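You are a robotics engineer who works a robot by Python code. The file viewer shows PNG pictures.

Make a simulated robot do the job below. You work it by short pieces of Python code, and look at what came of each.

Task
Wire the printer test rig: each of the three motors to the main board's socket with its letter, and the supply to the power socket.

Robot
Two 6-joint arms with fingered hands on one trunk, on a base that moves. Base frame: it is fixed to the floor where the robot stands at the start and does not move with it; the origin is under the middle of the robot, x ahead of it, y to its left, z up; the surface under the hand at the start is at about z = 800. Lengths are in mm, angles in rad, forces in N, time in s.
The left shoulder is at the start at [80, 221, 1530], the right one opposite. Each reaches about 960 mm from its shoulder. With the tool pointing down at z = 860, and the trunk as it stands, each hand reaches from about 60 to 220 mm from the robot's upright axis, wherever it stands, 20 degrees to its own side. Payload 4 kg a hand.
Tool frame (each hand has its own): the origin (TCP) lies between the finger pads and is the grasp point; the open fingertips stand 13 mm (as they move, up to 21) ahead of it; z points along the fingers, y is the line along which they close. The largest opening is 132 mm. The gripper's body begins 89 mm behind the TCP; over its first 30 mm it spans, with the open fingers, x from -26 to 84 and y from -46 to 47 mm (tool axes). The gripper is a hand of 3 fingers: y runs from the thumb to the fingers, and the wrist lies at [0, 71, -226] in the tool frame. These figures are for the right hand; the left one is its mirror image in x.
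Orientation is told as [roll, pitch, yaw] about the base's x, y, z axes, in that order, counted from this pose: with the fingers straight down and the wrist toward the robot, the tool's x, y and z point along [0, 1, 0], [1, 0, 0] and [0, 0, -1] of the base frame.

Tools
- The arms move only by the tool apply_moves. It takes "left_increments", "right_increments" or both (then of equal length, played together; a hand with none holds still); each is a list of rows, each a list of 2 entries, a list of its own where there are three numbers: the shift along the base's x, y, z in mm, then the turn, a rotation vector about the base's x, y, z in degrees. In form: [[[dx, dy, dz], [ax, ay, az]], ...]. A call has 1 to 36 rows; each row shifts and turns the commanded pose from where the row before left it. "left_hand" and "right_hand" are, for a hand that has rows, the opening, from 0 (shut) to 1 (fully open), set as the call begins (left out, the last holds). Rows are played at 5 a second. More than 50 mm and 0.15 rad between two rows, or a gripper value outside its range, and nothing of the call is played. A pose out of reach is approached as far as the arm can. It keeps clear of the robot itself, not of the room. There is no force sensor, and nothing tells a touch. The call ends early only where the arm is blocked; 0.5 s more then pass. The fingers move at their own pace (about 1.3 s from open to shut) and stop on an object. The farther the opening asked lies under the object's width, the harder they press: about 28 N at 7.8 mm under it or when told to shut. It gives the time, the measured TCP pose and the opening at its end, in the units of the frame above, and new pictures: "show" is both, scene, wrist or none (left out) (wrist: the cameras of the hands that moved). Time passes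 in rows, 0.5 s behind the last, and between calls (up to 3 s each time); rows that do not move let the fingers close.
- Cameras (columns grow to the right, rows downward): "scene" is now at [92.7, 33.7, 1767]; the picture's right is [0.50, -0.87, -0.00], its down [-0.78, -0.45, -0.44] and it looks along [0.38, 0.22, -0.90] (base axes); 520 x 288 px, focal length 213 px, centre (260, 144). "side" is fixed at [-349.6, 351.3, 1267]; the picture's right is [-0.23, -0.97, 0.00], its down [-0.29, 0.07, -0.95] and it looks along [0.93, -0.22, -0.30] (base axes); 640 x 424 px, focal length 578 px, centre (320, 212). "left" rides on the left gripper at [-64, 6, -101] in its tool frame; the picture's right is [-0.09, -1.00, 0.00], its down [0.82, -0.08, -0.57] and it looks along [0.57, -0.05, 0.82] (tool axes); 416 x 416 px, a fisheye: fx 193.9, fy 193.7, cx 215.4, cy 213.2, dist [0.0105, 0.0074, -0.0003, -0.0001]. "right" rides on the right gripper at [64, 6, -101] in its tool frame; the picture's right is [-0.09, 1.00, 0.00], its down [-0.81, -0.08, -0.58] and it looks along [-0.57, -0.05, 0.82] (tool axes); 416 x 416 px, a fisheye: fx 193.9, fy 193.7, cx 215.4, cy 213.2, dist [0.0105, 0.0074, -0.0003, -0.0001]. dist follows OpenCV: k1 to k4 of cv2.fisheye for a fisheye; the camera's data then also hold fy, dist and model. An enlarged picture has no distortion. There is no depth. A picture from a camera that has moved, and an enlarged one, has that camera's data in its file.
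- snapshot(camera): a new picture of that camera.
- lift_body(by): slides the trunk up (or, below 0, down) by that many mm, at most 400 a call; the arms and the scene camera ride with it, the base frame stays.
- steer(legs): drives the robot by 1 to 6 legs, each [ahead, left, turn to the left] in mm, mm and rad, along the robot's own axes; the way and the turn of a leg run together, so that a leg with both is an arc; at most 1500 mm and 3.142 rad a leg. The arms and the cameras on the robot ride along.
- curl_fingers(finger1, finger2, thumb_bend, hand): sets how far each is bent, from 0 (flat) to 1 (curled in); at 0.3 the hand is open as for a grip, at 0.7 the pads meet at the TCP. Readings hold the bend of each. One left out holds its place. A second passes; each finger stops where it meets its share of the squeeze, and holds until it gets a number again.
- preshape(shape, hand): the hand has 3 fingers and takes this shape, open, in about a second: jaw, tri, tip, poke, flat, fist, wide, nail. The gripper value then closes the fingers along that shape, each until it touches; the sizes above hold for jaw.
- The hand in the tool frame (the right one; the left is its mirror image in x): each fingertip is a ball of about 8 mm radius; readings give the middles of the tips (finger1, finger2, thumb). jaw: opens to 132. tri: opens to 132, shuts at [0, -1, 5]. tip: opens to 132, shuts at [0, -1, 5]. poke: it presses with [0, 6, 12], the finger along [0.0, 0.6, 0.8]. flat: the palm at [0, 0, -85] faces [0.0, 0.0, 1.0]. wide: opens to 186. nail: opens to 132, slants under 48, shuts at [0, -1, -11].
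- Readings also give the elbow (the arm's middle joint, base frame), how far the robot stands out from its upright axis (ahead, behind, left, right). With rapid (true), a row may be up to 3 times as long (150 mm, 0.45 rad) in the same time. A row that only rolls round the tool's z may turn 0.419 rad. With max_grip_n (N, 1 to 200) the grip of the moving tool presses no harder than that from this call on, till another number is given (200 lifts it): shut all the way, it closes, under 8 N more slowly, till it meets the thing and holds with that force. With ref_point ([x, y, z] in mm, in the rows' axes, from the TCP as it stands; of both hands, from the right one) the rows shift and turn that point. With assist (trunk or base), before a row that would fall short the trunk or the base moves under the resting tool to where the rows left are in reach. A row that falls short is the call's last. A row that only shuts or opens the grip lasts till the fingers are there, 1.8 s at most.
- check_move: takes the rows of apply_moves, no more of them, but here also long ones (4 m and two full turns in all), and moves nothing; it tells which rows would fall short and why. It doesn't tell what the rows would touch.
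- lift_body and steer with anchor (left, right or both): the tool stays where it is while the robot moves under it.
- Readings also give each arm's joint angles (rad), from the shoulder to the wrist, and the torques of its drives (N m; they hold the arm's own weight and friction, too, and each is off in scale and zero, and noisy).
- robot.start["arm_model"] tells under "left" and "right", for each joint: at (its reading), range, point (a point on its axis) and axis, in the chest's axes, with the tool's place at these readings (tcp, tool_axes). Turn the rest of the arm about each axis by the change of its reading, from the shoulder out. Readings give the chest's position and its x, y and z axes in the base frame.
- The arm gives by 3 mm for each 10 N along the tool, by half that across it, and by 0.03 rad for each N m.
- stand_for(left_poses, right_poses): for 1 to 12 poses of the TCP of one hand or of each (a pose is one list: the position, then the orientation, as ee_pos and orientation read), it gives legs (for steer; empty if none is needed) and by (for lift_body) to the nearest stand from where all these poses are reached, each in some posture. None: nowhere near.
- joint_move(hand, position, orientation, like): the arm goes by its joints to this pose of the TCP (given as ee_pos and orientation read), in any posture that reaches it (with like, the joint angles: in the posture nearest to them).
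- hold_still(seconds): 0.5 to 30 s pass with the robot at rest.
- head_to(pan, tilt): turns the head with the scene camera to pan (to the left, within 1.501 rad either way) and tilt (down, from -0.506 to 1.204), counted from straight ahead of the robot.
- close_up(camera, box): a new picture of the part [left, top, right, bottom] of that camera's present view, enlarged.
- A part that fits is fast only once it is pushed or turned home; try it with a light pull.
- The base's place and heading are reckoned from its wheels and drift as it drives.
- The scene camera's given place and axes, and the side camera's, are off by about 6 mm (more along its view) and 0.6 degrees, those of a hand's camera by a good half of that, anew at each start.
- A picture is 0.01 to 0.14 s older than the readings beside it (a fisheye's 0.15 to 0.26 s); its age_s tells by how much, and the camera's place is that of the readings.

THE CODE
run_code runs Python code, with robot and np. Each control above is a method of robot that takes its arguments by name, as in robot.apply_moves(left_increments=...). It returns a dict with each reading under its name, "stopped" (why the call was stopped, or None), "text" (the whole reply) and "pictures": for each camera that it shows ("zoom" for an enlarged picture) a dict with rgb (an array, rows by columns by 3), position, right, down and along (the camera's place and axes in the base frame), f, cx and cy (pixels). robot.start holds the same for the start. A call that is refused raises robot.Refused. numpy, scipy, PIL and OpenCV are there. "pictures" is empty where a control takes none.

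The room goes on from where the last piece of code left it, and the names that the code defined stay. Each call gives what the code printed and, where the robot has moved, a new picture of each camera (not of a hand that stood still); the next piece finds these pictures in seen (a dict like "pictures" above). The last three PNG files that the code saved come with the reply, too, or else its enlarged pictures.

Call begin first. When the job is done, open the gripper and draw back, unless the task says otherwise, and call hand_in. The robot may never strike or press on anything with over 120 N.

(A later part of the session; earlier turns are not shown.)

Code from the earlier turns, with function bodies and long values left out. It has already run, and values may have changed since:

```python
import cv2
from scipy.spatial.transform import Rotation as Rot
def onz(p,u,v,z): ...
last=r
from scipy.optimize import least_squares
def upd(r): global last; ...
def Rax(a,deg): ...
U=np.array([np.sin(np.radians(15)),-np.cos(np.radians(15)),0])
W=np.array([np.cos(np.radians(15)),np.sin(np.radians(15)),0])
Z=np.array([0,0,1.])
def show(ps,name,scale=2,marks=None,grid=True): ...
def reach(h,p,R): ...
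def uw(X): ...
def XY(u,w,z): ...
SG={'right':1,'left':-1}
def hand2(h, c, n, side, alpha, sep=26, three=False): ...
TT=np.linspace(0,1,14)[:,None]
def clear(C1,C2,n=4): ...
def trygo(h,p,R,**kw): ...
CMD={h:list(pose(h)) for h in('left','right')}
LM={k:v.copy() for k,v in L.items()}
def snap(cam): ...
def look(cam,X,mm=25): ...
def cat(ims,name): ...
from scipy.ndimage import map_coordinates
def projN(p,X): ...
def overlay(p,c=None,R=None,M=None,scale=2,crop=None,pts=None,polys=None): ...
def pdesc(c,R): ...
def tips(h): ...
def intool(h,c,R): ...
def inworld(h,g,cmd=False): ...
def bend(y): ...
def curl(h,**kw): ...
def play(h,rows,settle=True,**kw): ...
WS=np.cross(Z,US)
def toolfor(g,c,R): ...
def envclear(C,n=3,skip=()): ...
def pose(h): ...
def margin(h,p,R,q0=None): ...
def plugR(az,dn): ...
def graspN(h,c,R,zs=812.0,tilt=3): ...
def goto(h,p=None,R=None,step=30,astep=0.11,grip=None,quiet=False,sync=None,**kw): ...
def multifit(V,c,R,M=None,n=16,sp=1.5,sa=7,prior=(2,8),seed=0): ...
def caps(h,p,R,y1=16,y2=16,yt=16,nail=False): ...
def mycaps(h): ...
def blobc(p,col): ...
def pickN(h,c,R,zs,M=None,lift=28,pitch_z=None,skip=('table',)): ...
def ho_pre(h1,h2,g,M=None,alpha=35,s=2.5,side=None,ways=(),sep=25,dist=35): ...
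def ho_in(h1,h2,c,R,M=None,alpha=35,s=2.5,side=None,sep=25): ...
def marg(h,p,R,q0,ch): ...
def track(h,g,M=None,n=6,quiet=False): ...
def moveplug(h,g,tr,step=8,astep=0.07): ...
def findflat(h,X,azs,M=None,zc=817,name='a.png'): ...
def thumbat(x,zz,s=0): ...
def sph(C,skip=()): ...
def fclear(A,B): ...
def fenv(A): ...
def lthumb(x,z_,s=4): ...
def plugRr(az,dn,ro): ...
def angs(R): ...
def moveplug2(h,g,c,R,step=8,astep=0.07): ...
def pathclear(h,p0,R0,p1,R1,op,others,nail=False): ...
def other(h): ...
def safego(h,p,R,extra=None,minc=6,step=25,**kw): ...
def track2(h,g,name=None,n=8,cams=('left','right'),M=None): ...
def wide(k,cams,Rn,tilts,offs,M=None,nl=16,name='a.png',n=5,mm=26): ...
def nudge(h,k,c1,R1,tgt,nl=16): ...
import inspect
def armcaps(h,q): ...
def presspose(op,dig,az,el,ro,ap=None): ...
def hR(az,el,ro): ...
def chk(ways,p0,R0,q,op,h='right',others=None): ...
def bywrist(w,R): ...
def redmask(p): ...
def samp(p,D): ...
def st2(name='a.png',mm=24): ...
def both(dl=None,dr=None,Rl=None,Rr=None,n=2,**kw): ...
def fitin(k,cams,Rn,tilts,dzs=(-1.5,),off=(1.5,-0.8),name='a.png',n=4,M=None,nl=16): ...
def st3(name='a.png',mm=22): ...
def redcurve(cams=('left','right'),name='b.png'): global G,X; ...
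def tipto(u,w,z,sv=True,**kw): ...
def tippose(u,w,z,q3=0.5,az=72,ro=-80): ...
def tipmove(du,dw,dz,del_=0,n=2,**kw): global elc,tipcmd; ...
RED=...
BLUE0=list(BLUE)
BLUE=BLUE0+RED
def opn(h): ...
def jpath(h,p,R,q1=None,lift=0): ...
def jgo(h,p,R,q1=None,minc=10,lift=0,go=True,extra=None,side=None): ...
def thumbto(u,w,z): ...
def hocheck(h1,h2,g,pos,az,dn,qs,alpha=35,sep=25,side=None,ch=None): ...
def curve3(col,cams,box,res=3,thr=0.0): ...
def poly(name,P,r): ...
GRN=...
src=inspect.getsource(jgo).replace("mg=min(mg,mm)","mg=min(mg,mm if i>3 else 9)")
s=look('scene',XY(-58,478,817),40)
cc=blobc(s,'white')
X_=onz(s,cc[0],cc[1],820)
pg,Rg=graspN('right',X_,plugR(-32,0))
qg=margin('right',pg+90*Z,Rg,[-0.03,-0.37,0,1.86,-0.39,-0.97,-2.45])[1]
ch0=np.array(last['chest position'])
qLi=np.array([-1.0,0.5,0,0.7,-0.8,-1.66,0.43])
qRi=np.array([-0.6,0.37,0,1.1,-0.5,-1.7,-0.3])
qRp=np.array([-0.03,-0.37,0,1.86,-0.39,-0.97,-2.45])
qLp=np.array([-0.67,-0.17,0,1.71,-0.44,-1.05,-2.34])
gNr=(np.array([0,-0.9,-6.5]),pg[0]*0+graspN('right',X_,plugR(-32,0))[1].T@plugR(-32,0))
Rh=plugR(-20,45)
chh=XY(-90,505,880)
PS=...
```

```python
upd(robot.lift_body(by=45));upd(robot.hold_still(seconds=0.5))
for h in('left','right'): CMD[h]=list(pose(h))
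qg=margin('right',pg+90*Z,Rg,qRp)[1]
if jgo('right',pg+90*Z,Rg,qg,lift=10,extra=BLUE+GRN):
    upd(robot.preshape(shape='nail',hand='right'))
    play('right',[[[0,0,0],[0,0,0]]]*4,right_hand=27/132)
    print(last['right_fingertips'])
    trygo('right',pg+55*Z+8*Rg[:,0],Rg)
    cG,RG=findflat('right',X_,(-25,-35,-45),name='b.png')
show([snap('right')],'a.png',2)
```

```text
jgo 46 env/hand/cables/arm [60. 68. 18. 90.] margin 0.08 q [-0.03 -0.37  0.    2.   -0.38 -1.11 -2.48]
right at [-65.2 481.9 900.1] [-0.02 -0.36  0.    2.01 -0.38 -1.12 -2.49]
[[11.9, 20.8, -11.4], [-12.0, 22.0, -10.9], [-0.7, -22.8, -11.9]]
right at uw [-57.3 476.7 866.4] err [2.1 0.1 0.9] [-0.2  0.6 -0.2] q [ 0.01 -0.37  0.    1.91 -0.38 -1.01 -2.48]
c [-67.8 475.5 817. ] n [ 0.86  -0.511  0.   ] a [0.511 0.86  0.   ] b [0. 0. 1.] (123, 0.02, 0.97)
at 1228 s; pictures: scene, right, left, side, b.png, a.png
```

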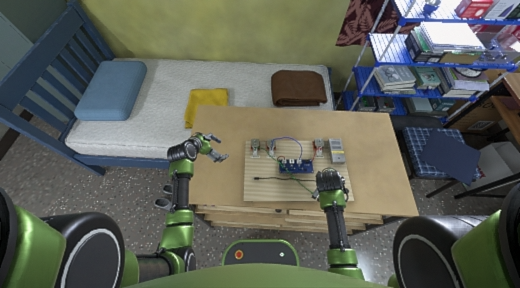

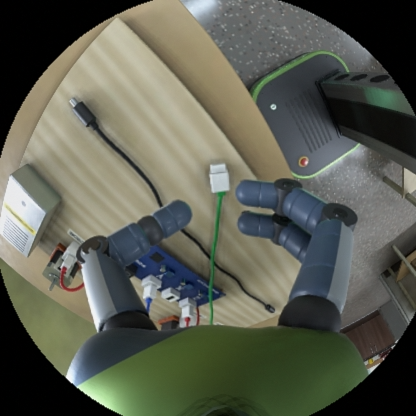

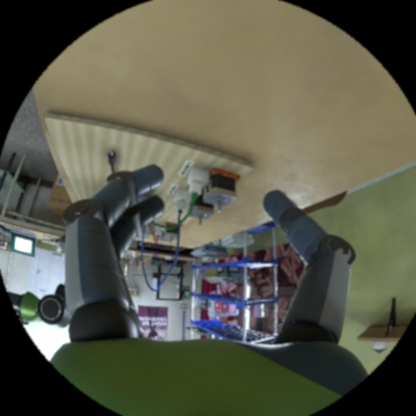

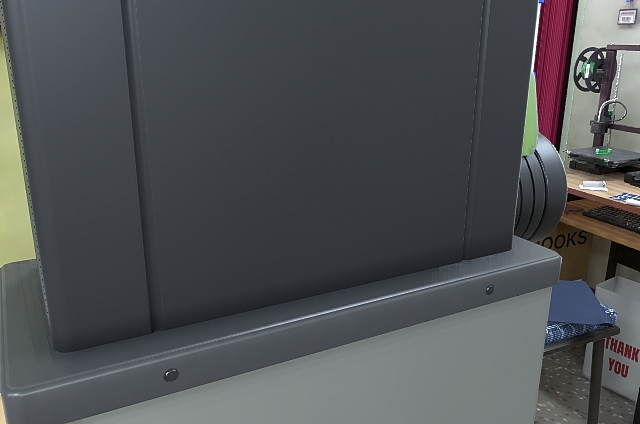

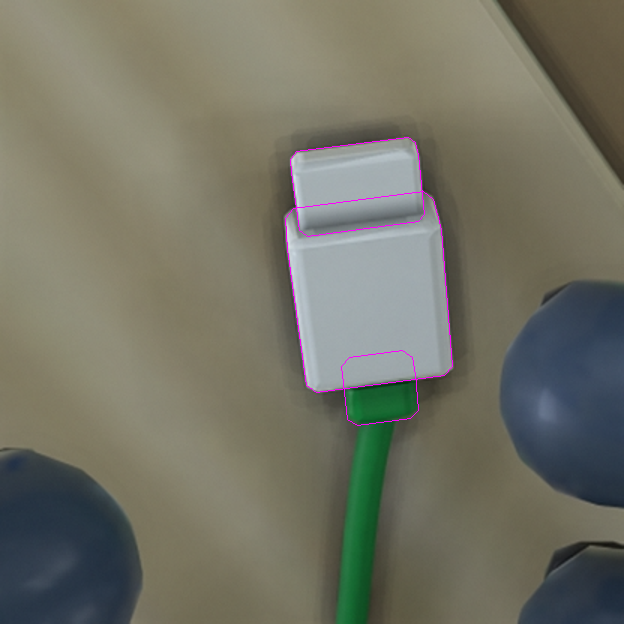

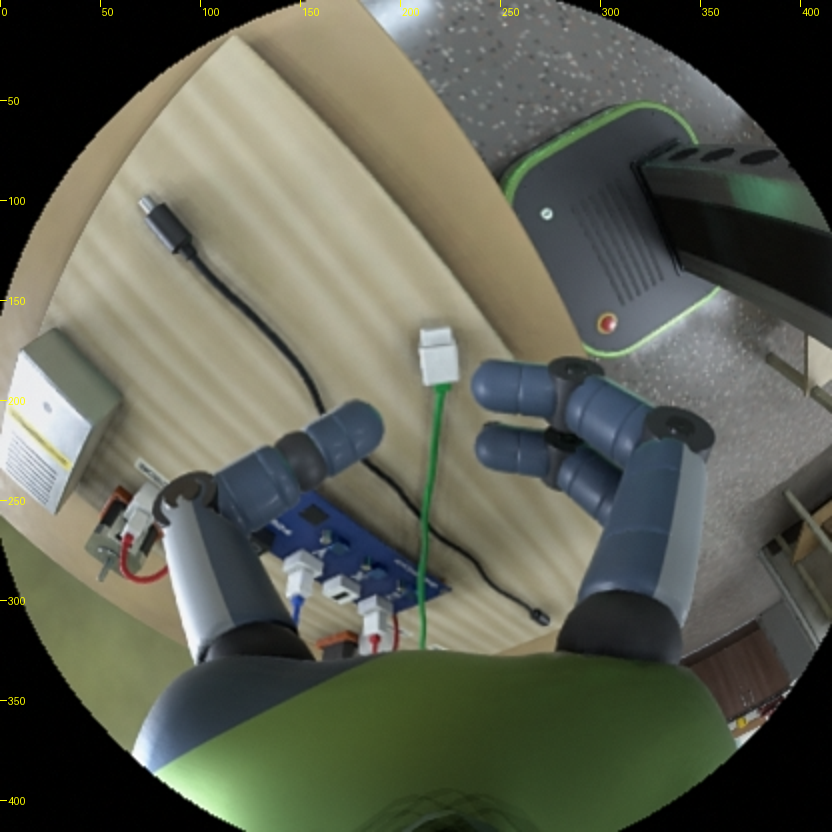

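```python
gG=pickN('right',cG,RG,812.0);gN=gG
```

```text
env [(1.0, 't2', 'base'), (2.3, 'f12', 'base'), (2.4, 'f22', 'base')]
right servo at [-68.6 474.4 816.9] err [-0.3 -0.2  1.5] q [-0.03 -0.35  0.    1.75 -0.43 -0.88 -2.39]
c [-68.5 475.9 817. ] n [ 0.861 -0.509  0.   ] a [0.509 0.861 0.   ] b [0. 0. 1.] (146, 0.01, 0.95)
  z 812.7 lag -0.2 F 1.6
  z 811.2 lag -0.5 F 3.4
tips [array([ 10.9, -19.8,   6.7]), array([-13. , -21. ,   6.2]), array([-1. , 23. ,  4.7])]
held c [-68.6 476.2 843.2] n [ 0.893 -0.45   0.015] a [0.45  0.893 0.011] b [-0.018 -0.003  1.   ] (118, 0.25, 0.99, 0.81) [ 1.4 -0.2 -5.6] [[12.1, 13.7, -11.4], [-11.2, 14.0, -11.2], [0.5, -15.5, -12.0]]
at 1244 s; pictures: scene, right, side, a.png
```

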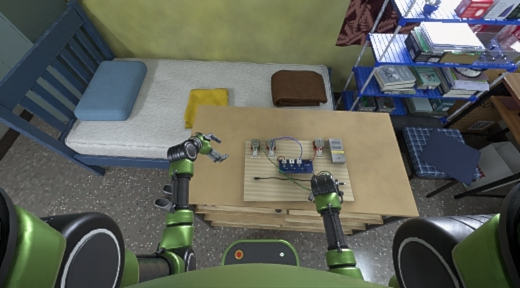

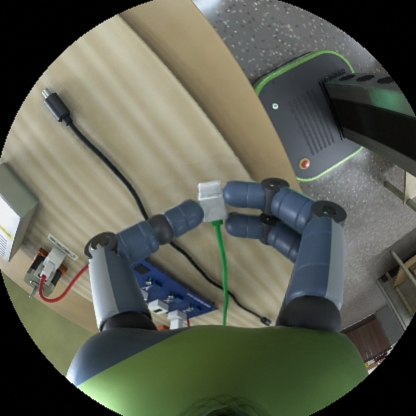

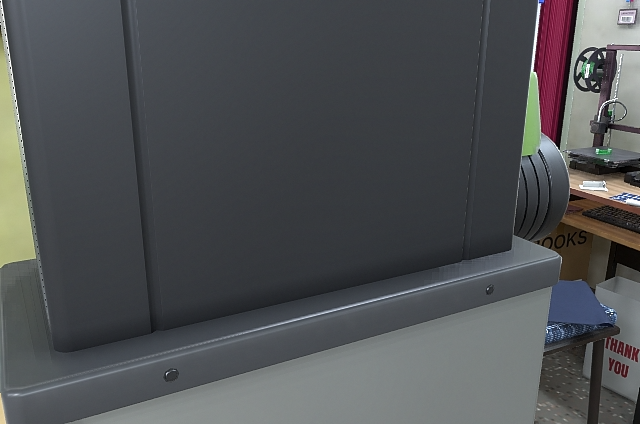

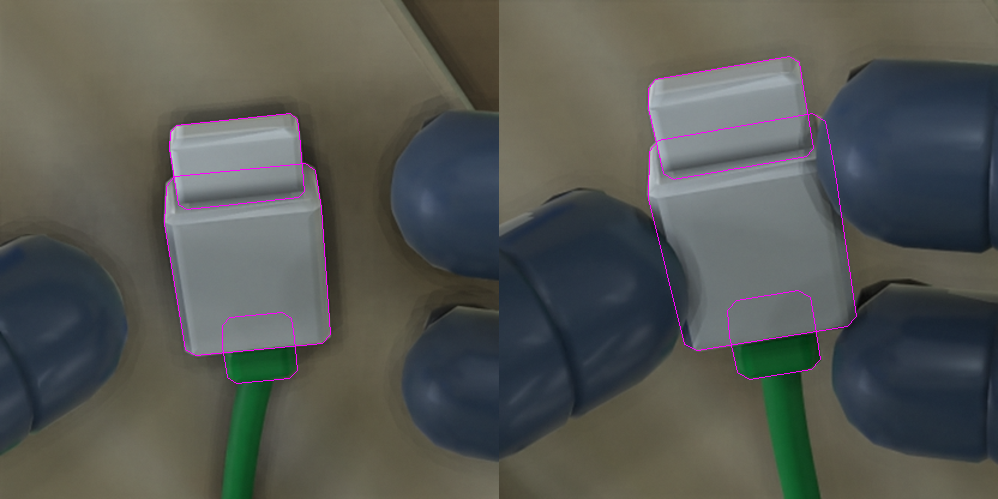

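```python
ok=moveplug('right',gG,((-84,492,860),-37,22),step=8)
gG,i1=track('right',gG);i2=i1
if ok and np.degrees(np.linalg.norm(Rot.from_matrix(gG[1]@gN[1].T).as_rotvec()))<10:
    ok=moveplug('right',gG,((-102,506,880),-46,45),step=8)
    gG,i2=track('right',gG)
cat([i1,i2],'b.png');show([look('scene',XY(-200,580,815),300)],'a.png',2,grid=False)
```

```text
((-84, 492, 860), -37, 22) margin 0.55 [(41.9, 'f12', 'base')] [(118.9, 't1', 'plugbY')]
c [-84.3 491.8 858.8] n [ 0.747 -0.552 -0.371] a [0.597 0.802 0.007] b [ 0.294 -0.227  0.929] (106, 0.02, 0.97, 0.76) [ 1.6 -0.1 -5.9] rot in hand [ 0. -0. -0.] [[12.1, 13.7, -11.4], [-11.2, 14.0, -11.2], [0.5, -15.5, -12.0]]
((-102, 506, 880), -46, 45) margin 0.35 [(57.5, 'f12', 'base')] [(110.8, 't1', 'blue18')]
NO: right hand would fall short: row 3, 4 (row 3: the arm would meet the robot's body; short by 8.0 mm and 0.105 rad; the last pose is in reach with the trunk moved by 50.0 mm; with assist the robot looks for a place from which the rows are in reach)
c [-84.2 491.7 858.9] n [ 0.75  -0.55  -0.368] a [0.593 0.805 0.005] b [ 0.294 -0.222  0.93 ] (104, 0.27, 0.96, 0.76) [ 1.7 -0.  -6.1] rot in hand [ 0.  0. -1.] [[12.1, 13.7, -11.4], [-11.2, 14.0, -11.2], [0.5, -15.5, -12.0]]
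at 1246 s; pictures: scene, right, side, b.png, a.png
```

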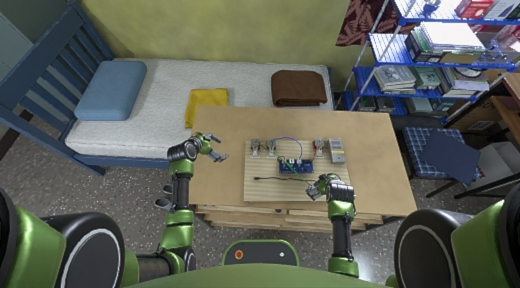

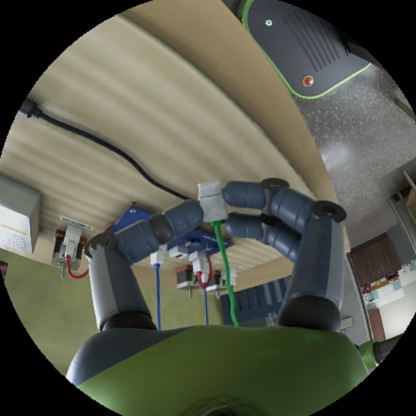

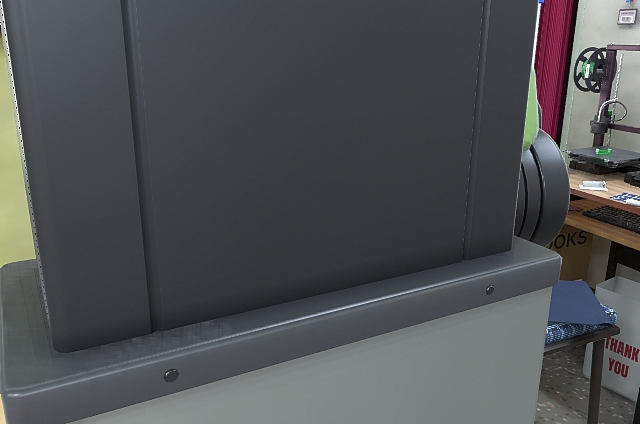

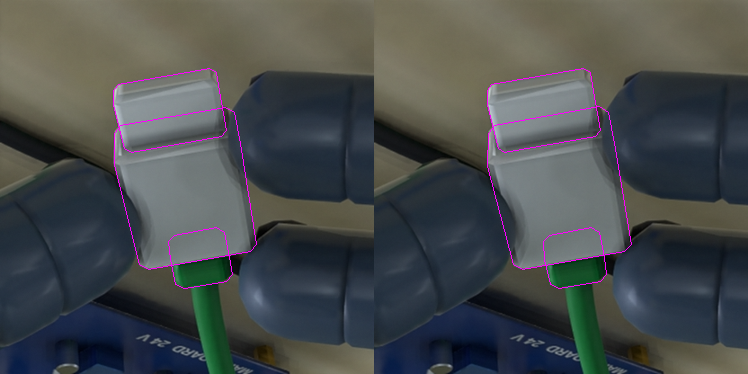

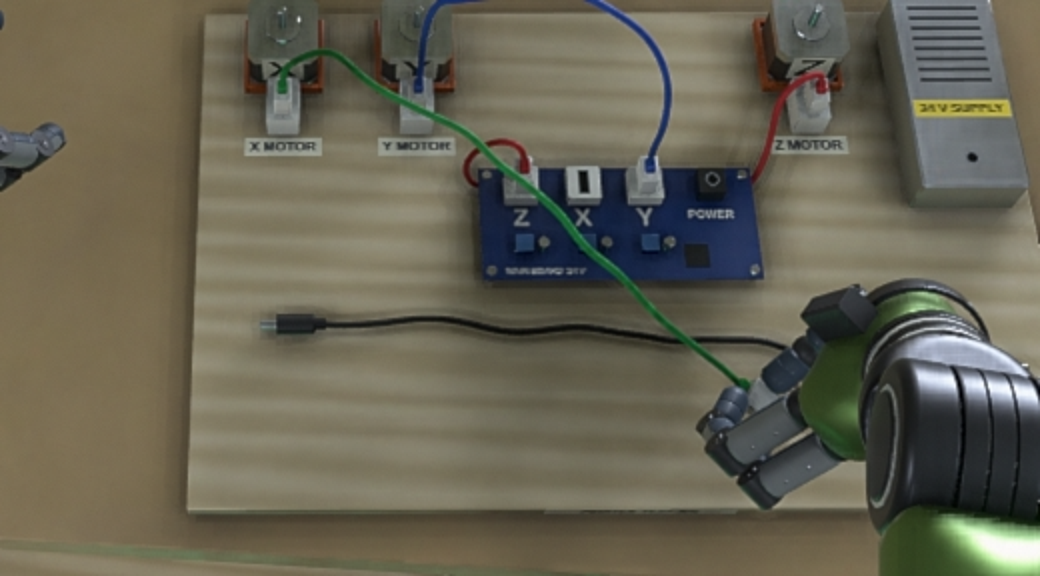

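```python
for tr in [((-115,530,880),-44,45),((-125,540,880),-42,45),((-110,530,875),-42,40),((-130,545,880),-46,45),((-110,520,870),-40,38)]:
    c=XY(*tr[0]);R=plugR(tr[1],tr[2]);p1,R1_=toolfor(gG,c,R);m1,q1=margin('right',p1,R1_)
    p2,R2=hand2('left',c,R[:,0],-R[:,1],35,25);m2,q2=margin('left',p2,R2,qLi);m3,_=margin('left',p2-90*R2[:,2]+10*Z,R2,q2)
    print(tr,m1,q1.round(2),reach('right',p1,R1_)[0],reach('right',p1-45*R1_[:,2],R1_)[0],m2,m3,clear(caps('right',p1,R1_,13,13,15,True)+caps('left',p2,R2,20,74,20),BLUE,1),envclear(caps('left',p2,R2,20,74,20),1))
```

```text
((-115, 530, 880), -44, 45) 0.46 [ 0.24 -0.43  0.    1.79  0.4  -0.47 -2.54] True False 0.71 0.47 [(76.4, 'f20', 'blue15')] [(41.0, 't0', 'base')]
((-125, 540, 880), -42, 45) 0.48 [ 0.21 -0.4   0.    1.77  0.39 -0.48 -2.53] True False 0.71 0.47 [(66.9, 'f20', 'blue15')] [(40.8, 't0', 'pcb')]
((-110, 530, 875), -42, 40) 0.51 [ 0.23 -0.41  0.    1.79  0.28 -0.54 -2.49] True False 0.75 0.51 [(72.1, 'f20', 'blue15')] [(31.9, 't0', 'base')]
((-130, 545, 880), -46, 45) 0.74 [ 0.14 -0.41  0.    1.77  0.15 -0.44 -2.23] True False 0.7 0.46 [(59.7, 't0', 'plugbZ')] [(34.7, 't0', 'pcbparts')]
((-110, 520, 870), -40, 38) 0.46 [ 0.23 -0.42  0.    1.8   0.28 -0.56 -2.54] True False 0.78 0.54 [(80.5, 'f20', 'blue15')] [(25.3, 't0', 'base')]
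at 1246 s; pictures: scene, side
```

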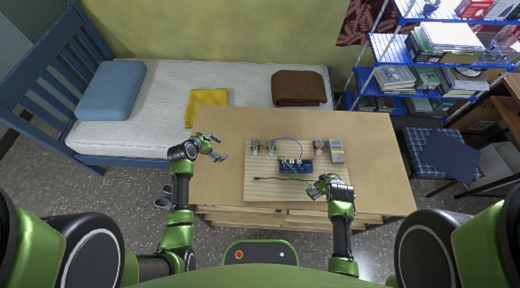

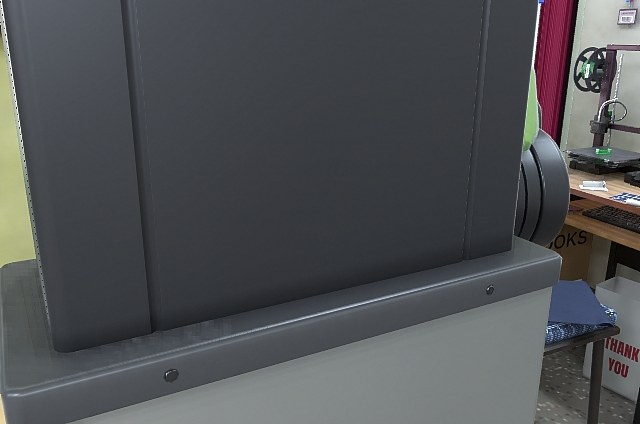

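```python
upd(robot.lift_body(by=45,anchor='right'));upd(robot.hold_still(seconds=0.5))
for h in('left','right'): CMD[h]=list(pose(h))
ok=moveplug('right',gG,((-115,530,880),-44,45),step=8)
gG,i2=track('right',gG);cat([i2],'b.png')
p1,R1_=pose('right');print(reach('right',p1-45*R1_[:,2]+8*R1_[:,0],R1_)[0],last['chest position'])
show([look('scene',XY(-200,580,815),300)],'a.png',2,grid=False)
```

```text
((-115, 530, 880), -44, 45) margin 0.33 [(57.4, 'f12', 'base')] [(82.4, 't1', 'blue18')]
c [-114.   531.6  880. ] n [ 0.521 -0.488 -0.7  ] a [0.702 0.712 0.026] b [ 0.486 -0.505  0.714] (106, 0.46, 0.89, 0.79) [ 1.6  0.  -5.6] rot in hand [ 2.  1. -1.] [[12.1, 13.7, -11.4], [-11.2, 14.0, -11.2], [0.5, -15.5, -12.0]]
False [24.0, 328.9, 1552.3]
at 1251 s; pictures: scene, right, left, side, b.png, a.png
```

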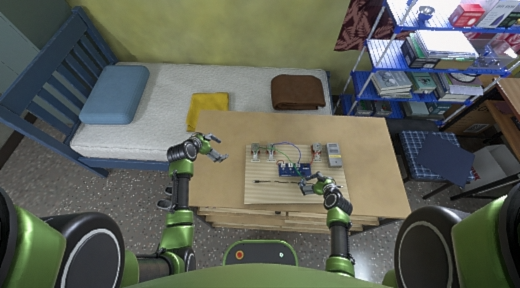

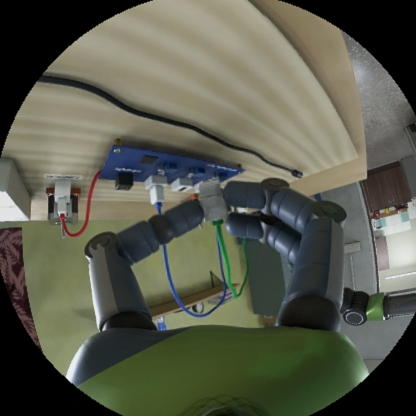

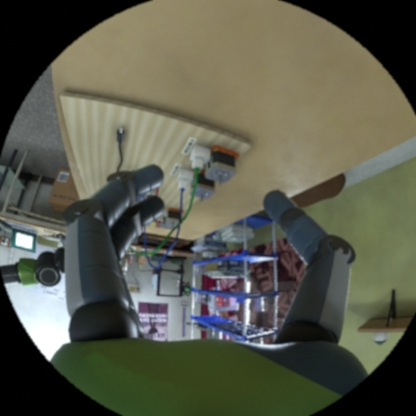

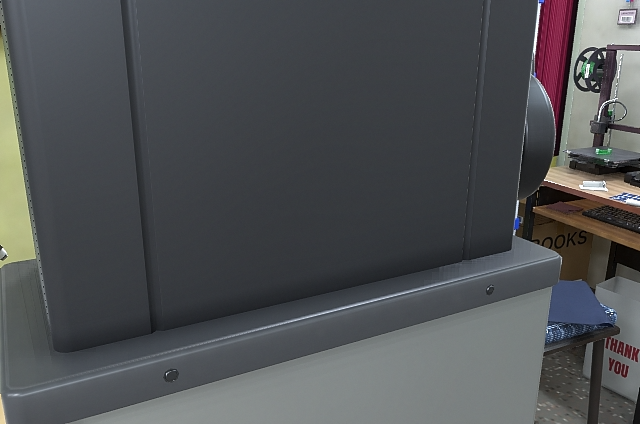

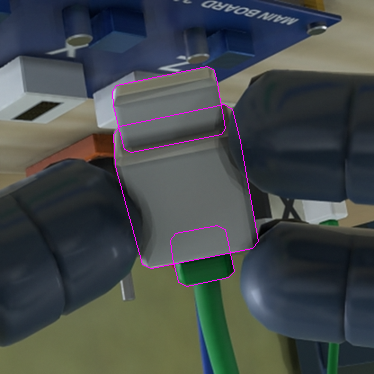

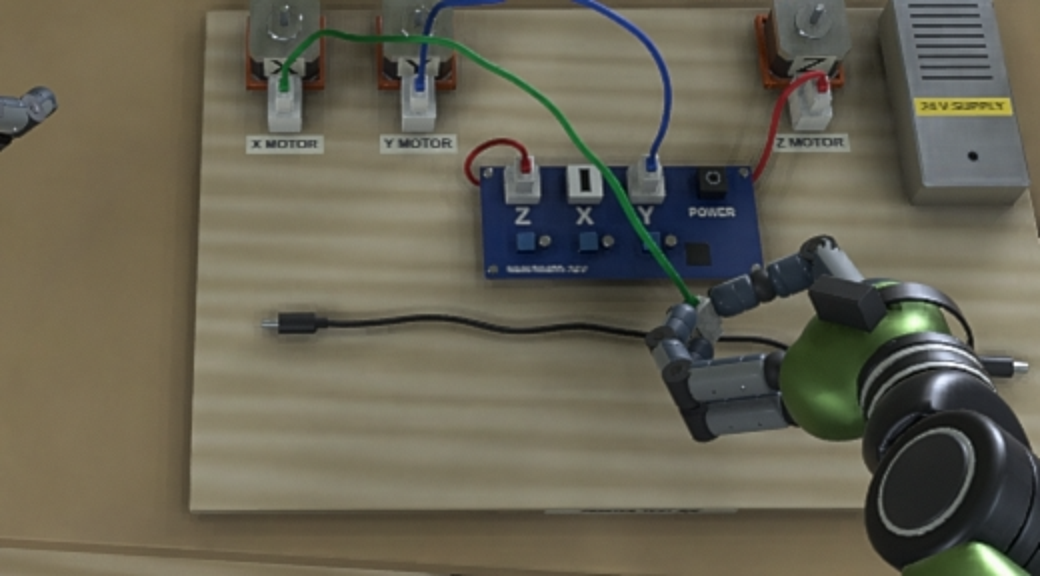

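```python
print(reach('right',p1-45*R1_[:,2]+8*R1_[:,0],R1_)[1][:300])
for d_,rot in [(XY(25,-10,15),0),(XY(30,0,20),0),(-35*R1_[:,2],0),(-40*R1_[:,2],10),(-40*R1_[:,2],-10)]:
    Rn=Rax(R1_[:,1],rot)@R1_;print(uw(d_).round(),rot,reach('right',p1+d_,Rn)[0],margin('right',p1+d_,Rn)[1].round(2))
def cmask(p,col):
    im=p['rgb'].astype(float);r,g,b_=im[...,0],im[...,1],im[...,2]
    if col=='green': m=(g>1.7*r)&(g>1.25*b_)&(g>35)
    if col=='blue': m=(b_>2.0*r)&(b_>1.5*g)&(b_>50)
    if col=='black': m=(im.max(2)<50)
    return m.astype(np.uint8)
def fitcurve(col,P0,Vs,fixends=True,L=None,it=(40,15,6),name=None):
    P=np.array([XY(*p) for p in P0],float);s=np.r_[0,np.cumsum(np.linalg.norm(np.diff(P,axis=0),axis=1))]
    n=22;t=np.linspace(0,s[-1],n);P=np.stack([np.interp(t,s,P[:,i]) for i in range(3)],1)
    Ds=[cv2.distanceTransform(1-cmask(v,col),cv2.DIST_L2,5) for v in Vs]
    for cap in it:
        def f(x):
            Q=np.vstack([P[:1],x.reshape(-1,3),P[-1:]]);r=[]
            for v,D in zip(Vs,Ds):
                q=projN(v,Q);d=np.linalg.norm(Q-v['position'],axis=1)
                e=map_coordinates(D,[q[:,1],q[:,0]],order=1,mode='constant',cval=0)*d/v['f'];r.append(cap*np.tanh(e/cap))
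            sl=np.linalg.norm(np.diff(Q,axis=0),axis=1)
            return np.r_[np.concatenate(r),0.6*np.diff(Q,2,axis=0).ravel(),sl-((L/(n-1)) if L else sl.mean())]
        x=least_squares(f,P[1:-1].ravel(),max_nfev=40).x;P=np.vstack([P[:1],x.reshape(-1,3),P[-1:]])
    print(col,'len',np.linalg.norm(np.diff(P,axis=0),axis=1).sum().round(),[uw(p).round().astype(int).tolist() for p in P[::2]])
    return P
Vs=[look('scene',XY(-220,630,900),200),look('left',XY(-230,640,920),170),snap('right')]
cb,Rb=inworld('right',gG)
PG=fitcurve('green',[(-337,683,857),(-325,678,895),(-270,660,935),(-200,615,940),(-150,570,920),tuple(uw(cb-15*Rb[:,0]))],Vs)
PB=fitcurve('blue',[uw(c_[1]) for c_ in BLUE0[:20]]+[(-127,631,857)],Vs)
cat([overlay(v,scale=1.3,pts=list(PG)+list(PB)) for v in Vs],'a.png')
```

```text
right hand would fall short: row 2 (row 2: the arm would meet the robot's body; short by 14.0 mm and 0.0 rad; no clear posture reaches the last pose from here; it does with the base 71.0 mm ahead and 71.0 to the left; it does with the tool turned by [-0.105, -0.157, -0.192] rad about the base axes; 
[ 25. -10.  15.] 0 True [ 0.38 -0.4   0.    1.67  0.67 -0.47 -2.88]
[30. -0. 20.] 0 True [ 0.38 -0.38  0.    1.68  0.65 -0.49 -2.86]
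[ 20. -16.  24.] 0 True [ 0.37 -0.43  0.    1.72  0.63 -0.48 -2.83]
[ 23. -18.  28.] 10 True [ 0.26 -0.42  0.    1.8   0.19 -0.59 -2.47]
[ 23. -18.  28.] -10 False [ 0.41 -0.44  0.    1.69  0.91 -0.45 -3.  ]
green len 359.0 [[-337, 683, 857], [-329, 685, 890], [-316, 682, 920], [-296, 669, 944], [-271, 657, 964], [-242, 646, 976], [-214, 628, 975], [-189, 605, 965], [-167, 584, 949], [-148, 565, 928], [-130, 548, 903]]
blue len 350.0 [[-256, 686, 857], [-256, 685, 895], [-256, 684, 931], [-246, 678, 964], [-223, 669, 985], [-191, 669, 991], [-163, 660, 980], [-143, 641, 963], [-132, 634, 938], [-129, 633, 908], [-128, 632, 875]]
at 1251 s; pictures: scene, side, a.png
```

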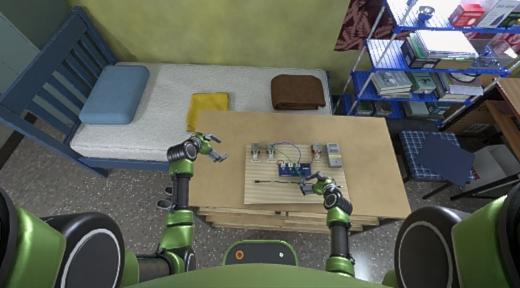

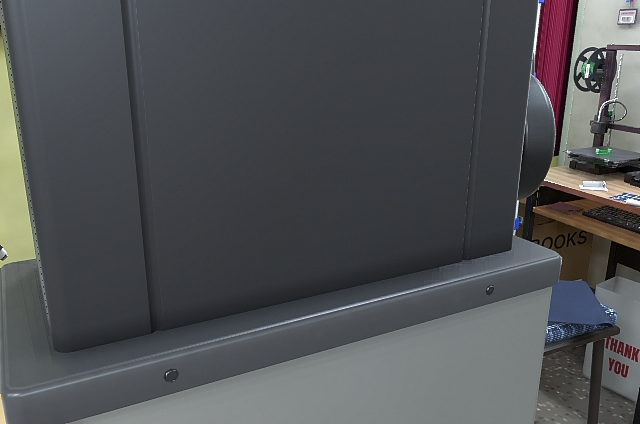

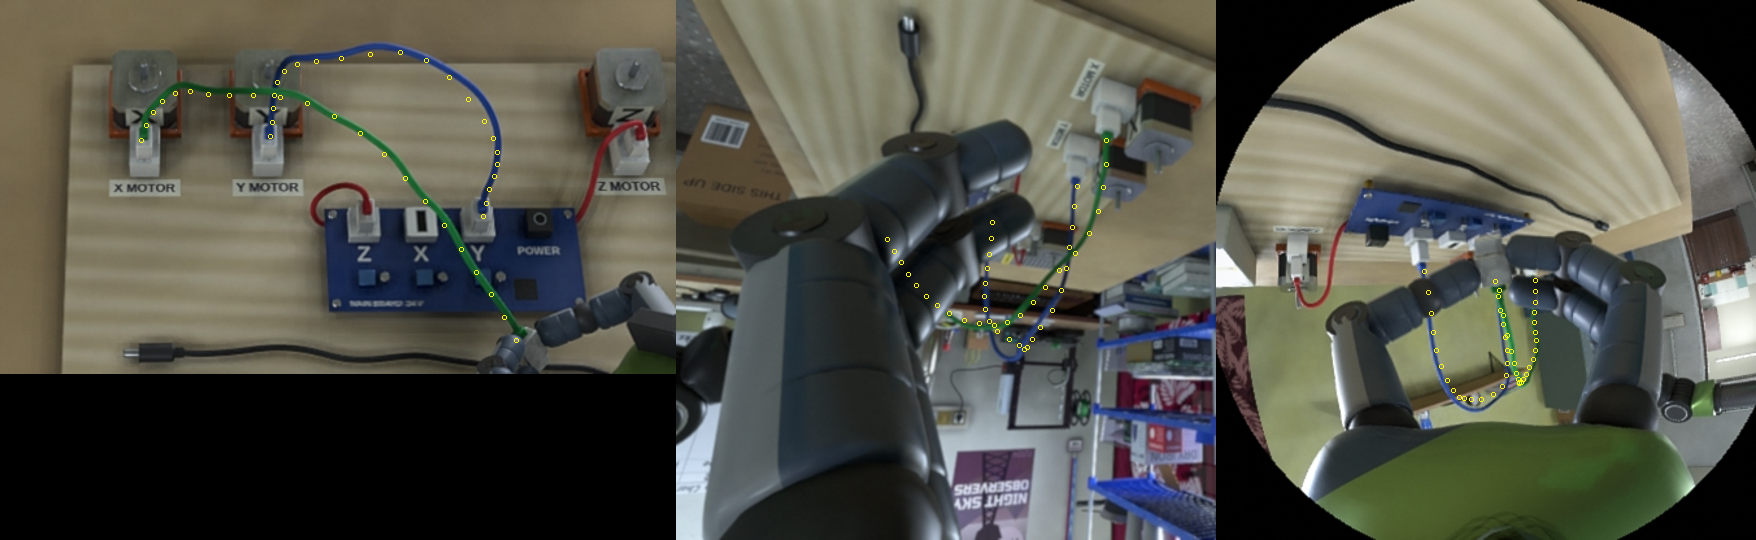

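```python
def cap_of(nm,P,r=3.): return [(nm+str(i),a,b_,r) for i,(a,b_) in enumerate(zip(P[:-1],P[1:]))]
PLUGS=[('plug'+k_,LM[k_]+3*Z,LM[k_]+15*Z,9.) for k_ in('bY','mY','mX','mZ')]
RZ=poly('rz',[(-22.5,682.7,857),(-26,681,872),(-38,672,872),(-50,652,845),(-58,636,818)],4.)
BLUE=cap_of('blue',PB)+RED+PLUGS+RZ;GRN=cap_of('g',PG)
c,R=inworld('right',gG);sd=-R[:,1]*np.sign(R[:,1]@W)
p2,R2=hand2('left',c-3.5*R[:,0],R[:,0],sd,35,25);q2=margin('left',p2-110*R2[:,2]-20*W,R2,qLi)[1]
print(uw(p2-110*R2[:,2]).round(),q2.round(2))
for d in (110,80,50,25,0): print(d,clear(caps('left',p2-d*R2[:,2],R2,20,60,21),GRN,2))
curl('left',finger1=bend(19),finger2=bend(25),thumb_bend=bend(19))
jgo('left',p2-110*R2[:,2]-20*W,R2,q2,go=False,extra=BLUE+GRN)
```

```text
[-210.  538.  947.] [-0.48 -0.01  0.    1.56  0.24 -1.4  -1.12]
110 [(46.1, 'f22', 'g15'), (46.3, 'f22', 'g16')]
80 [(36.0, 'f22', 'g16'), (36.1, 'f22', 'g17')]
50 [(21.9, 'f12', 'g19'), (22.1, 'f12', 'g18')]
25 [(12.3, 'f12', 'g20'), (13.2, 'f12', 'g19')]
0 [(12.2, 'f12', 'g20'), (14.3, 't2', 'g20')]
left tips [[-11.3, 20.1, 6.2], [12.5, 25.7, 5.6], [0.4, -19.9, 4.1]] [0.63, 0.59, 0.63]
jgo 30 env/hand/cables/arm [103.  57.  51. 129.] margin 0.45 q [-0.48 -0.01  0.    1.56  0.24 -1.4  -1.12]
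at 1252 s; pictures: scene, left, side
```

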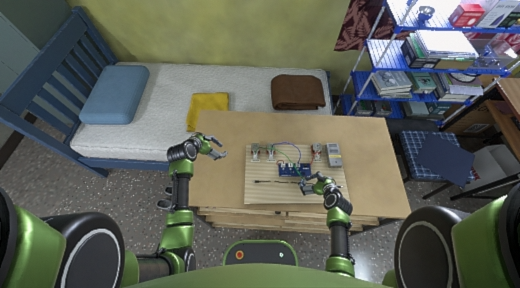

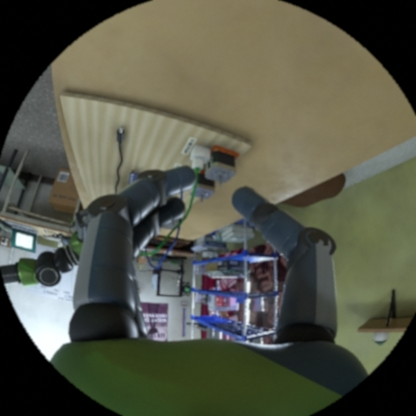

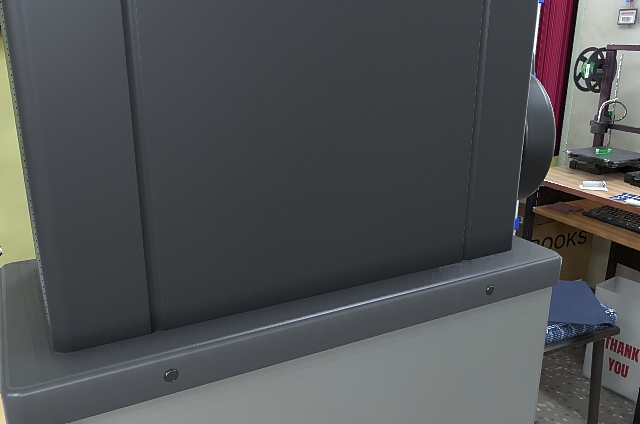

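```python
NB=[c_ for c_ in BLUE if c_[0] not in('plugbY','plugbZ')]
def boxclear(C,k_,top=18):
    lo=uw(LM[k_])+[-5,-8,0];hi=uw(LM[k_])+[5,8,top];o=[]
    for nm,a,b_,rr in C:
        A=a+TT*(b_-a);A=np.stack([A@U,A@W,A[:,2]],1);o.append((round(float(np.linalg.norm(np.maximum(0,np.maximum(lo-A,A-hi)),axis=1).min()-rr),1),nm))
    return min(o)
for al in (28,35,42,50):
    ph,Rh=hand2('left',c-5*R[:,0],R[:,0],sd,al,22)
    print('alpha',al,'HO',clear(mycaps('right'),caps('left',ph,Rh,9,60,9),2))
    for hz,ss in ((14,22),(22,19)):
        p,R_=hand2('left',LM['bX']+hz*Z,-Z,-WS,al,ss)
        for y2 in (15,25):
            C=caps('left',p,R_,8.5,y2,8.5);print('   ',hz,y2,clear([x for x in C if x[0][:2]!='f2'],NB,1),clear([x for x in C if x[0][:2]=='f2'],NB,1),boxclear(C,'bY'),boxclear(C,'bZ'),envclear(C,1))
```

```text
alpha 28 HO [(-0.2, 'f22', 'f12'), (1.6, 't2', 'f12')]
    14 15 [(-7.2, 'f11', 'blue19')] [(-0.4, 'f20', 'blue17')] (5.6, 'f12') (3.8, 't1') [(2.2, 'f12', 'socks')]
    14 25 [(-7.2, 'f11', 'blue19')] [(-1.6, 'f20', 'blue17')] (5.6, 'f12') (3.8, 't1') [(2.2, 'f12', 'socks')]
    22 15 [(-8.8, 'f11', 'blue18')] [(3.4, 'f20', 'blue17')] (11.2, 'f12') (9.6, 't1') [(10.7, 'f12', 'socks')]
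    22 25 [(-8.8, 'f11', 'blue18')] [(2.4, 'f20', 'blue16')] (11.2, 'f12') (9.6, 't1') [(10.7, 'f12', 'socks')]
alpha 35 HO [(-0.7, 'f22', 'f12'), (1.6, 't2', 'f12')]
    14 15 [(-4.1, 'f11', 'blue19')] [(-3.0, 'f20', 'blue18')] (5.6, 'f11') (3.5, 't1') [(2.2, 'f12', 'socks')]
    14 25 [(-4.1, 'f11', 'blue19')] [(-4.4, 'f20', 'blue18')] (5.6, 'f11') (3.5, 't1') [(2.2, 'f12', 'socks')]
    22 15 [(-5.1, 'f11', 'blue19')] [(1.3, 'f20', 'blue17')] (11.2, 'f12') (8.7, 't1') [(10.8, 'f12', 'socks')]
    22 25 [(-5.1, 'f11', 'blue19')] [(-0.1, 'f20', 'blue17')] (11.2, 'f12') (8.7, 't1') [(10.8, 'f12', 'socks')]
alpha 42 HO [(-1.1, 'f22', 'f12'), (1.5, 't2', 'f12')]
    14 15 [(-1.7, 'f11', 'blue20')] [(-3.0, 'f20', 'blue18')] (5.3, 'f11') (3.5, 't1') [(2.2, 'f12', 'socks')]
    14 25 [(-1.7, 'f11', 'blue20')] [(-4.6, 'f20', 'blue18')] (5.3, 'f11') (3.5, 't1') [(2.2, 'f12', 'socks')]
    22 15 [(-2.4, 'f11', 'blue19')] [(0.5, 'f20', 'blue17')] (11.3, 'f12') (7.9, 't1') [(10.8, 't2', 'socks')]
    22 25 [(-2.4, 'f11', 'blue19')] [(-1.1, 'f20', 'blue17')] (11.3, 'f12') (7.9, 't1') [(10.8, 't2', 'socks')]
alpha 50 HO [(-1.7, 'f22', 'f12'), (1.5, 't2', 'f12')]
    14 15 [(0.2, 'f11', 'blue20')] [(1.2, 'f21', 'blue18')] (4.7, 'f11') (3.6, 't1') [(2.2, 'f12', 'socks')]
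    14 25 [(0.2, 'f11', 'blue20')] [(-1.8, 'f21', 'blue18')] (4.7, 'f11') (3.6, 't1') [(2.2, 'f12', 'socks')]
    22 15 [(-0.3, 'f11', 'blue19')] [(3.9, 'f20', 'blue17')] (11.2, 'f12') (7.0, 't1') [(10.7, 't2', 'socks')]
    22 25 [(-0.3, 'f11', 'blue19')] [(1.9, 'f21', 'blue17')] (11.2, 'f12') (7.0, 't1') [(10.7, 't2', 'socks')]
at 1252 s; pictures: none, as the robot has not moved
```

```python
p2,R2=hand2('left',c-4.5*R[:,0],R[:,0],sd,44,23);q2=margin('left',p2-110*R2[:,2]-20*W,R2,qLi)[1]
if jgo('left',p2-110*R2[:,2]-10*W,R2,q2,extra=BLUE+GRN):
    r_=ho_pre('right','left',gG,alpha=44,s=4.5,sep=23)
    if r_: c1,R1=r_
show([snap('left')],'b.png',1.6)
```

```text
jgo 28 env/hand/cables/arm [ 91.  57.  56. 133.] margin 0.49 q [-0.48 -0.1   0.    1.59  0.28 -1.24 -1.03]
left at [-216.1  512.2  940.6] [-0.49 -0.12  0.    1.62  0.27 -1.25 -1.02]
c [-113.7  531.3  880. ] n [ 0.503 -0.481 -0.718] a [0.712 0.702 0.03 ] b [ 0.49  -0.526  0.695] (119, 0.42, 0.86, 0.79) [ 1.7  0.1 -5.7]
y2 74 clear [(0.4, 'f22', 'f12'), (2.1, 't2', 'f12'), (4.5, 'f22', 'f11')] [(5.5, 't2', 'f12'), (6.3, 'f22', 'f12')] [(38.8, 't0', 'base'), (40.3, 't1', 'base')]
left tips [[-11.3, 20.1, 6.2], [11.9, 70.9, 6.1], [0.4, -19.9, 4.1]] [0.63, 0.32, 0.63]
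left at uw [-189.9  526.5  938. ] err [-1.  -1.   1.9] [ 0.  -0.2 -0.1] q [-0.55 -0.05  0.    1.54  0.24 -1.22 -0.98]
left at uw [-150.6  534.1  904.6] err [-0.3  0.3  0.8] [ 0.5  0.  -0.1] q [-0.62  0.05  0.    1.34  0.22 -1.1  -0.92]
c [-114.   531.6  880.1] n [ 0.506 -0.481 -0.716] a [0.711 0.702 0.031] b [ 0.488 -0.525  0.697] (120, 0.49, 0.86, np.float64(0.0), np.float64(0.8)) [ 1.6  0.  -5.6]
at 1264 s; pictures: scene, left, side, a.png, b.png
```

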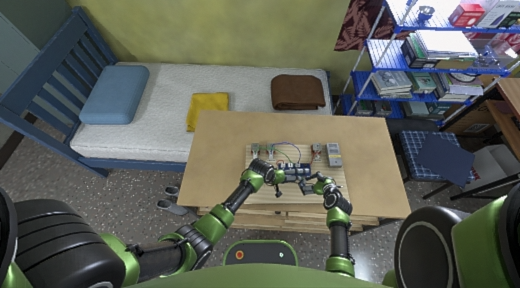

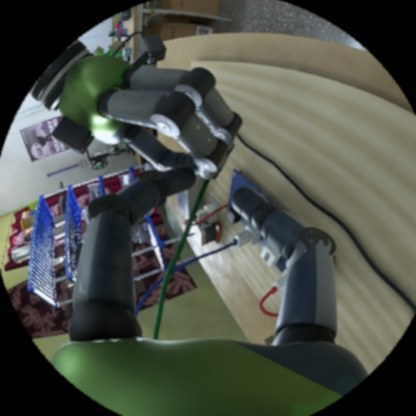

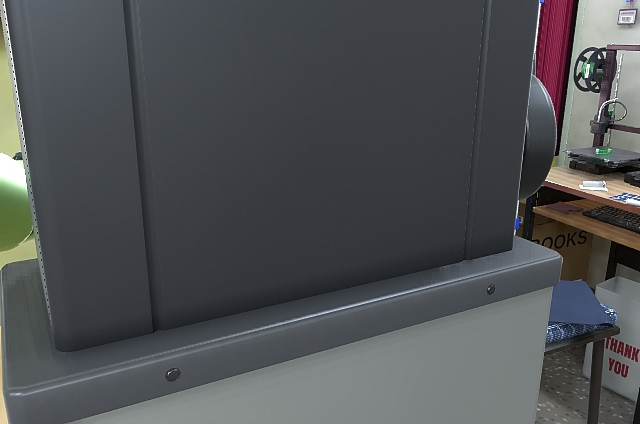

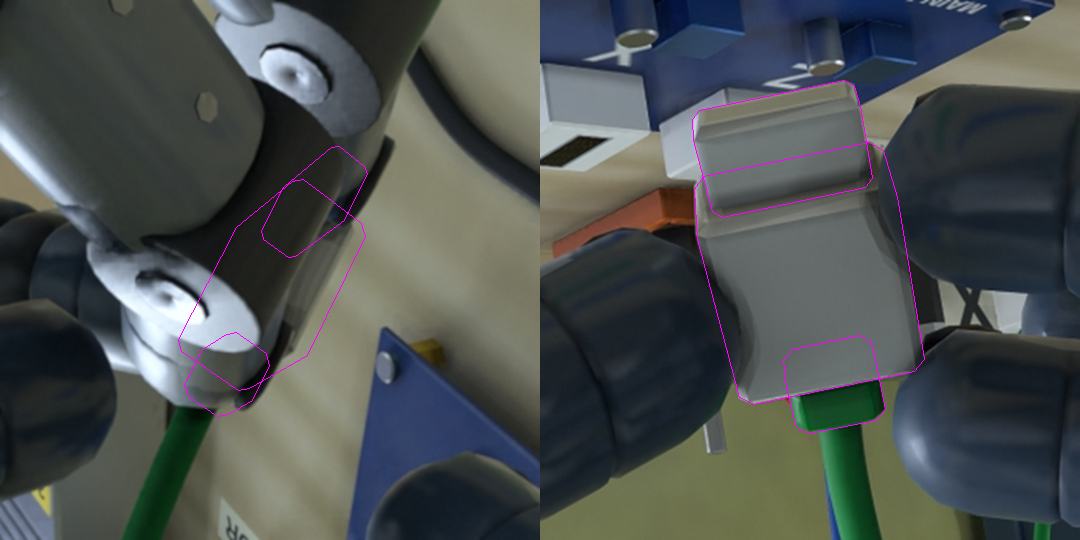

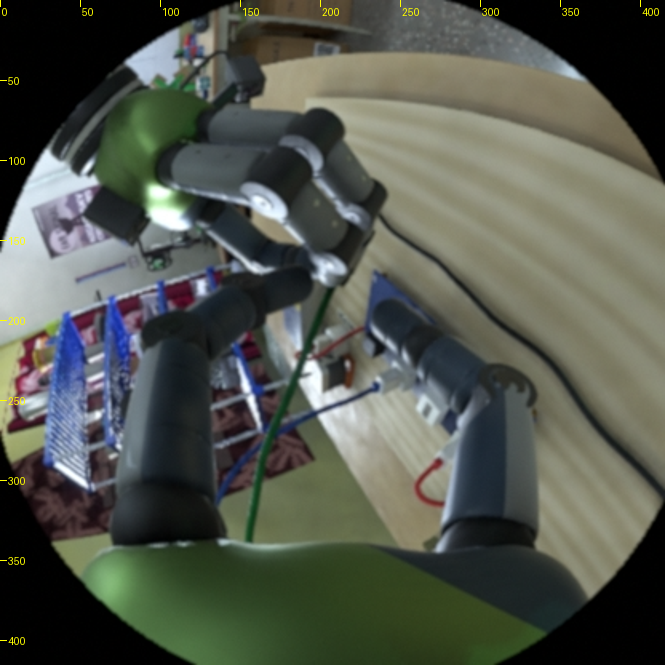

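```python
sd=-R1[:,1]*np.sign(R1[:,1]@W);p2,R2=hand2('left',c1-4.5*R1[:,0],R1[:,0],sd,44,23)
cl=[clear(mycaps('right'),caps('left',p2-d*R2[:,2],R2,20,71,20),1)[0] for d in (35,28,21,14,7,0)];print(cl)
if min(x[0] for x in cl)>1.5: ho_in('right','left',c1,R1,alpha=44,s=4.5,sep=23)
```

```text
[(5.1, 'f21', 'f12'), (2.3, 'f22', 'f12'), (0.3, 'f22', 'f12'), (-0.1, 'f22', 'f12'), (2.2, 'f22', 'f12'), (5.5, 't2', 'f12')]
at 1264 s; pictures: none, as the robot has not moved
```

```python
cl=[clear(mycaps('right'),caps('left',p2-d*R2[:,2],R2,26,71,20),1)[0] for d in (35,28,21,14,7,0)];print(cl)
if min(x[0] for x in cl)>1.5:
    curl('left',finger1=bend(25.5))
    ho_in('right','left',c1,R1,alpha=44,s=4.5,sep=23)
```

```text
[(9.4, 'f21', 'f12'), (7.9, 'f22', 'f12'), (6.2, 'f22', 'f12'), (5.8, 'f22', 'f12'), (7.6, 'f22', 'f12'), (9.4, 't2', 'f12')]
left tips [[-12.0, 26.2, 6.1], [12.0, 73.9, 4.5], [0.4, -19.9, 4.1]] [0.59, 0.3, 0.63]
left servo at [-120.7  539.6  887.4] err [-0.1  0.6  0.9] q [-0.67  0.13  0.    1.18  0.22 -1.01 -0.89]
[(9.9, 't2', 'f12'), (11.4, 'f22', 'f12')] tips in plug frame [array([-10.3,   7.9,  26.2]), array([-42.8,  39.5,  54.5]), array([ -2.6,  -3.2, -19.6])]
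at 1271 s; pictures: scene, left, side, b.png
```

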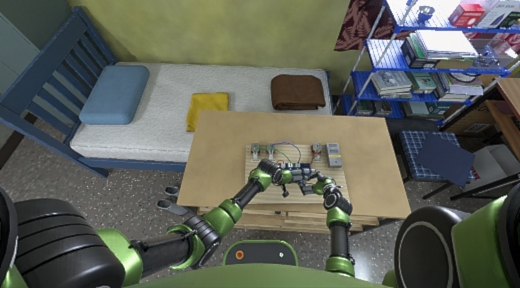

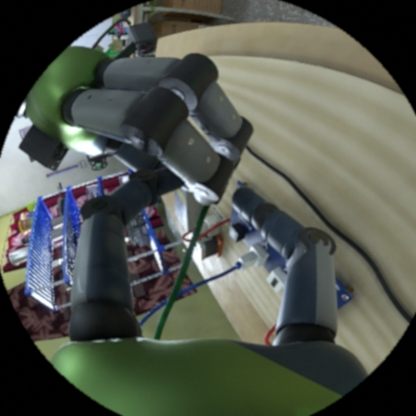

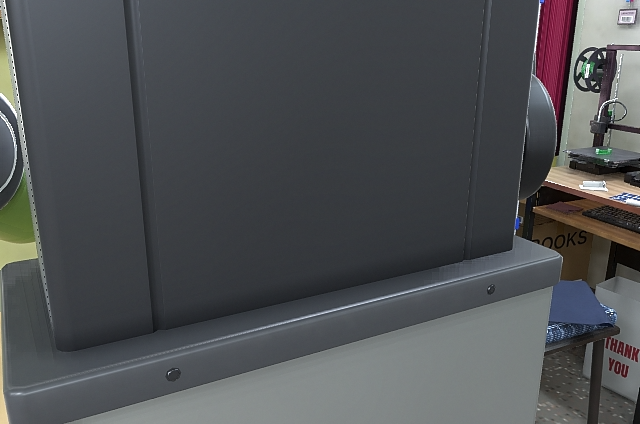

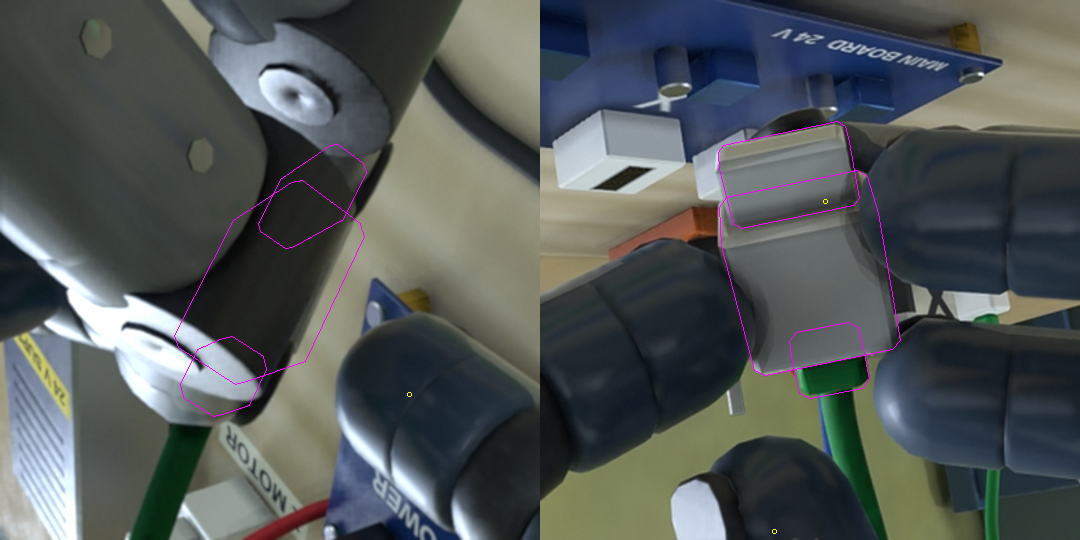

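```python
def ho_close2(h1,h2,c,R,M=None,back=40,rot=10,op=34,f1=0.745,tb=0.705,minsep=18.5):
    curl(h2,finger1=0.655,thumb_bend=0.655)
    curl(h2,finger1=f1,thumb_bend=tb)
    upd(robot.hold_still(seconds=0.7))
    t=np.array(last[h2+'_fingertips']);sep=np.linalg.norm(t[0]-t[2]);print('sep',sep.round(1),[(R.T@(x-c)).round(1) for x in tips(h2)])
    if sep<minsep: print('pinch empty?');return None
    play(h1,[[[0,0,0],[0,0,0]]]*2,**{h1+'_hand':op/132},max_grip_n=200)
    pr,Rr=CMD[h1]
    trygo(h1,pr-back*Rr[:,2]+6*SG[h1]*Rr[:,0],Rax(Rr[:,1],rot*SG[h1])@Rr,step=10)
    zl=look(h2,c,24);zr=look(h1,c,24)
    c1,R1,qf=multifit([zl,zr],c,R,M,n=14,sp=1.5,sa=5);print(pdesc(c1,R1),qf)
    print('tips in plug frame',[(R1.T@(x-c1)).round(1) for x in tips(h2)],last[h2+'_fingertips'])
    cat([overlay(zl,c1,R1,M,scale=1.3),overlay(zr,c1,R1,M,scale=1.3)],'a.png')
    return intool(h2,c1,R1)
goto('left',CMD['left'][0]+0.7*R1[:,0]-0.8*R1[:,1],quiet=True,sync=False)
gG2=ho_close2('right','left',c1,R1)
```

```text
left tips [[-12.4, 17.2, 6.6], [12.0, 73.9, 4.5], [0.5, -17.8, 3.8]] [0.65, 0.3, 0.65]
left tips [[-11.4, 9.5, 4.7], [12.0, 73.9, 4.5], [-0.5, -9.5, 3.1]] [0.7, 0.3, 0.7]
sep 21.6 [array([-5.5, -1.7, 12.9]), array([-41.9,  38. ,  55.3]), array([-6.9, -1.8, -8.7])]
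right at uw [-92.4 513.8 901.3] err [1.7 1.4 0.8] [ 0.2 -0.3  0. ] q [ 0.29 -0.44  0.    1.8   0.24 -0.57 -2.54]
c [-113.3  531.4  882. ] n [ 0.529 -0.305 -0.792] a [0.636 0.76  0.133] b [ 0.561 -0.574  0.596] (180, 0.61, 0.68, 0.77)
tips in plug frame [array([-6.5, -1.4, 10.5]), array([-42.4,  43.1,  48.2]), array([ -4.9,  -1.4, -11. ])] [[-12.0, 9.7, 3.4], [12.0, 73.9, 4.5], [-0.1, -8.3, 2.4]]
at 1280 s; pictures: scene, right, left, side, a.png
```

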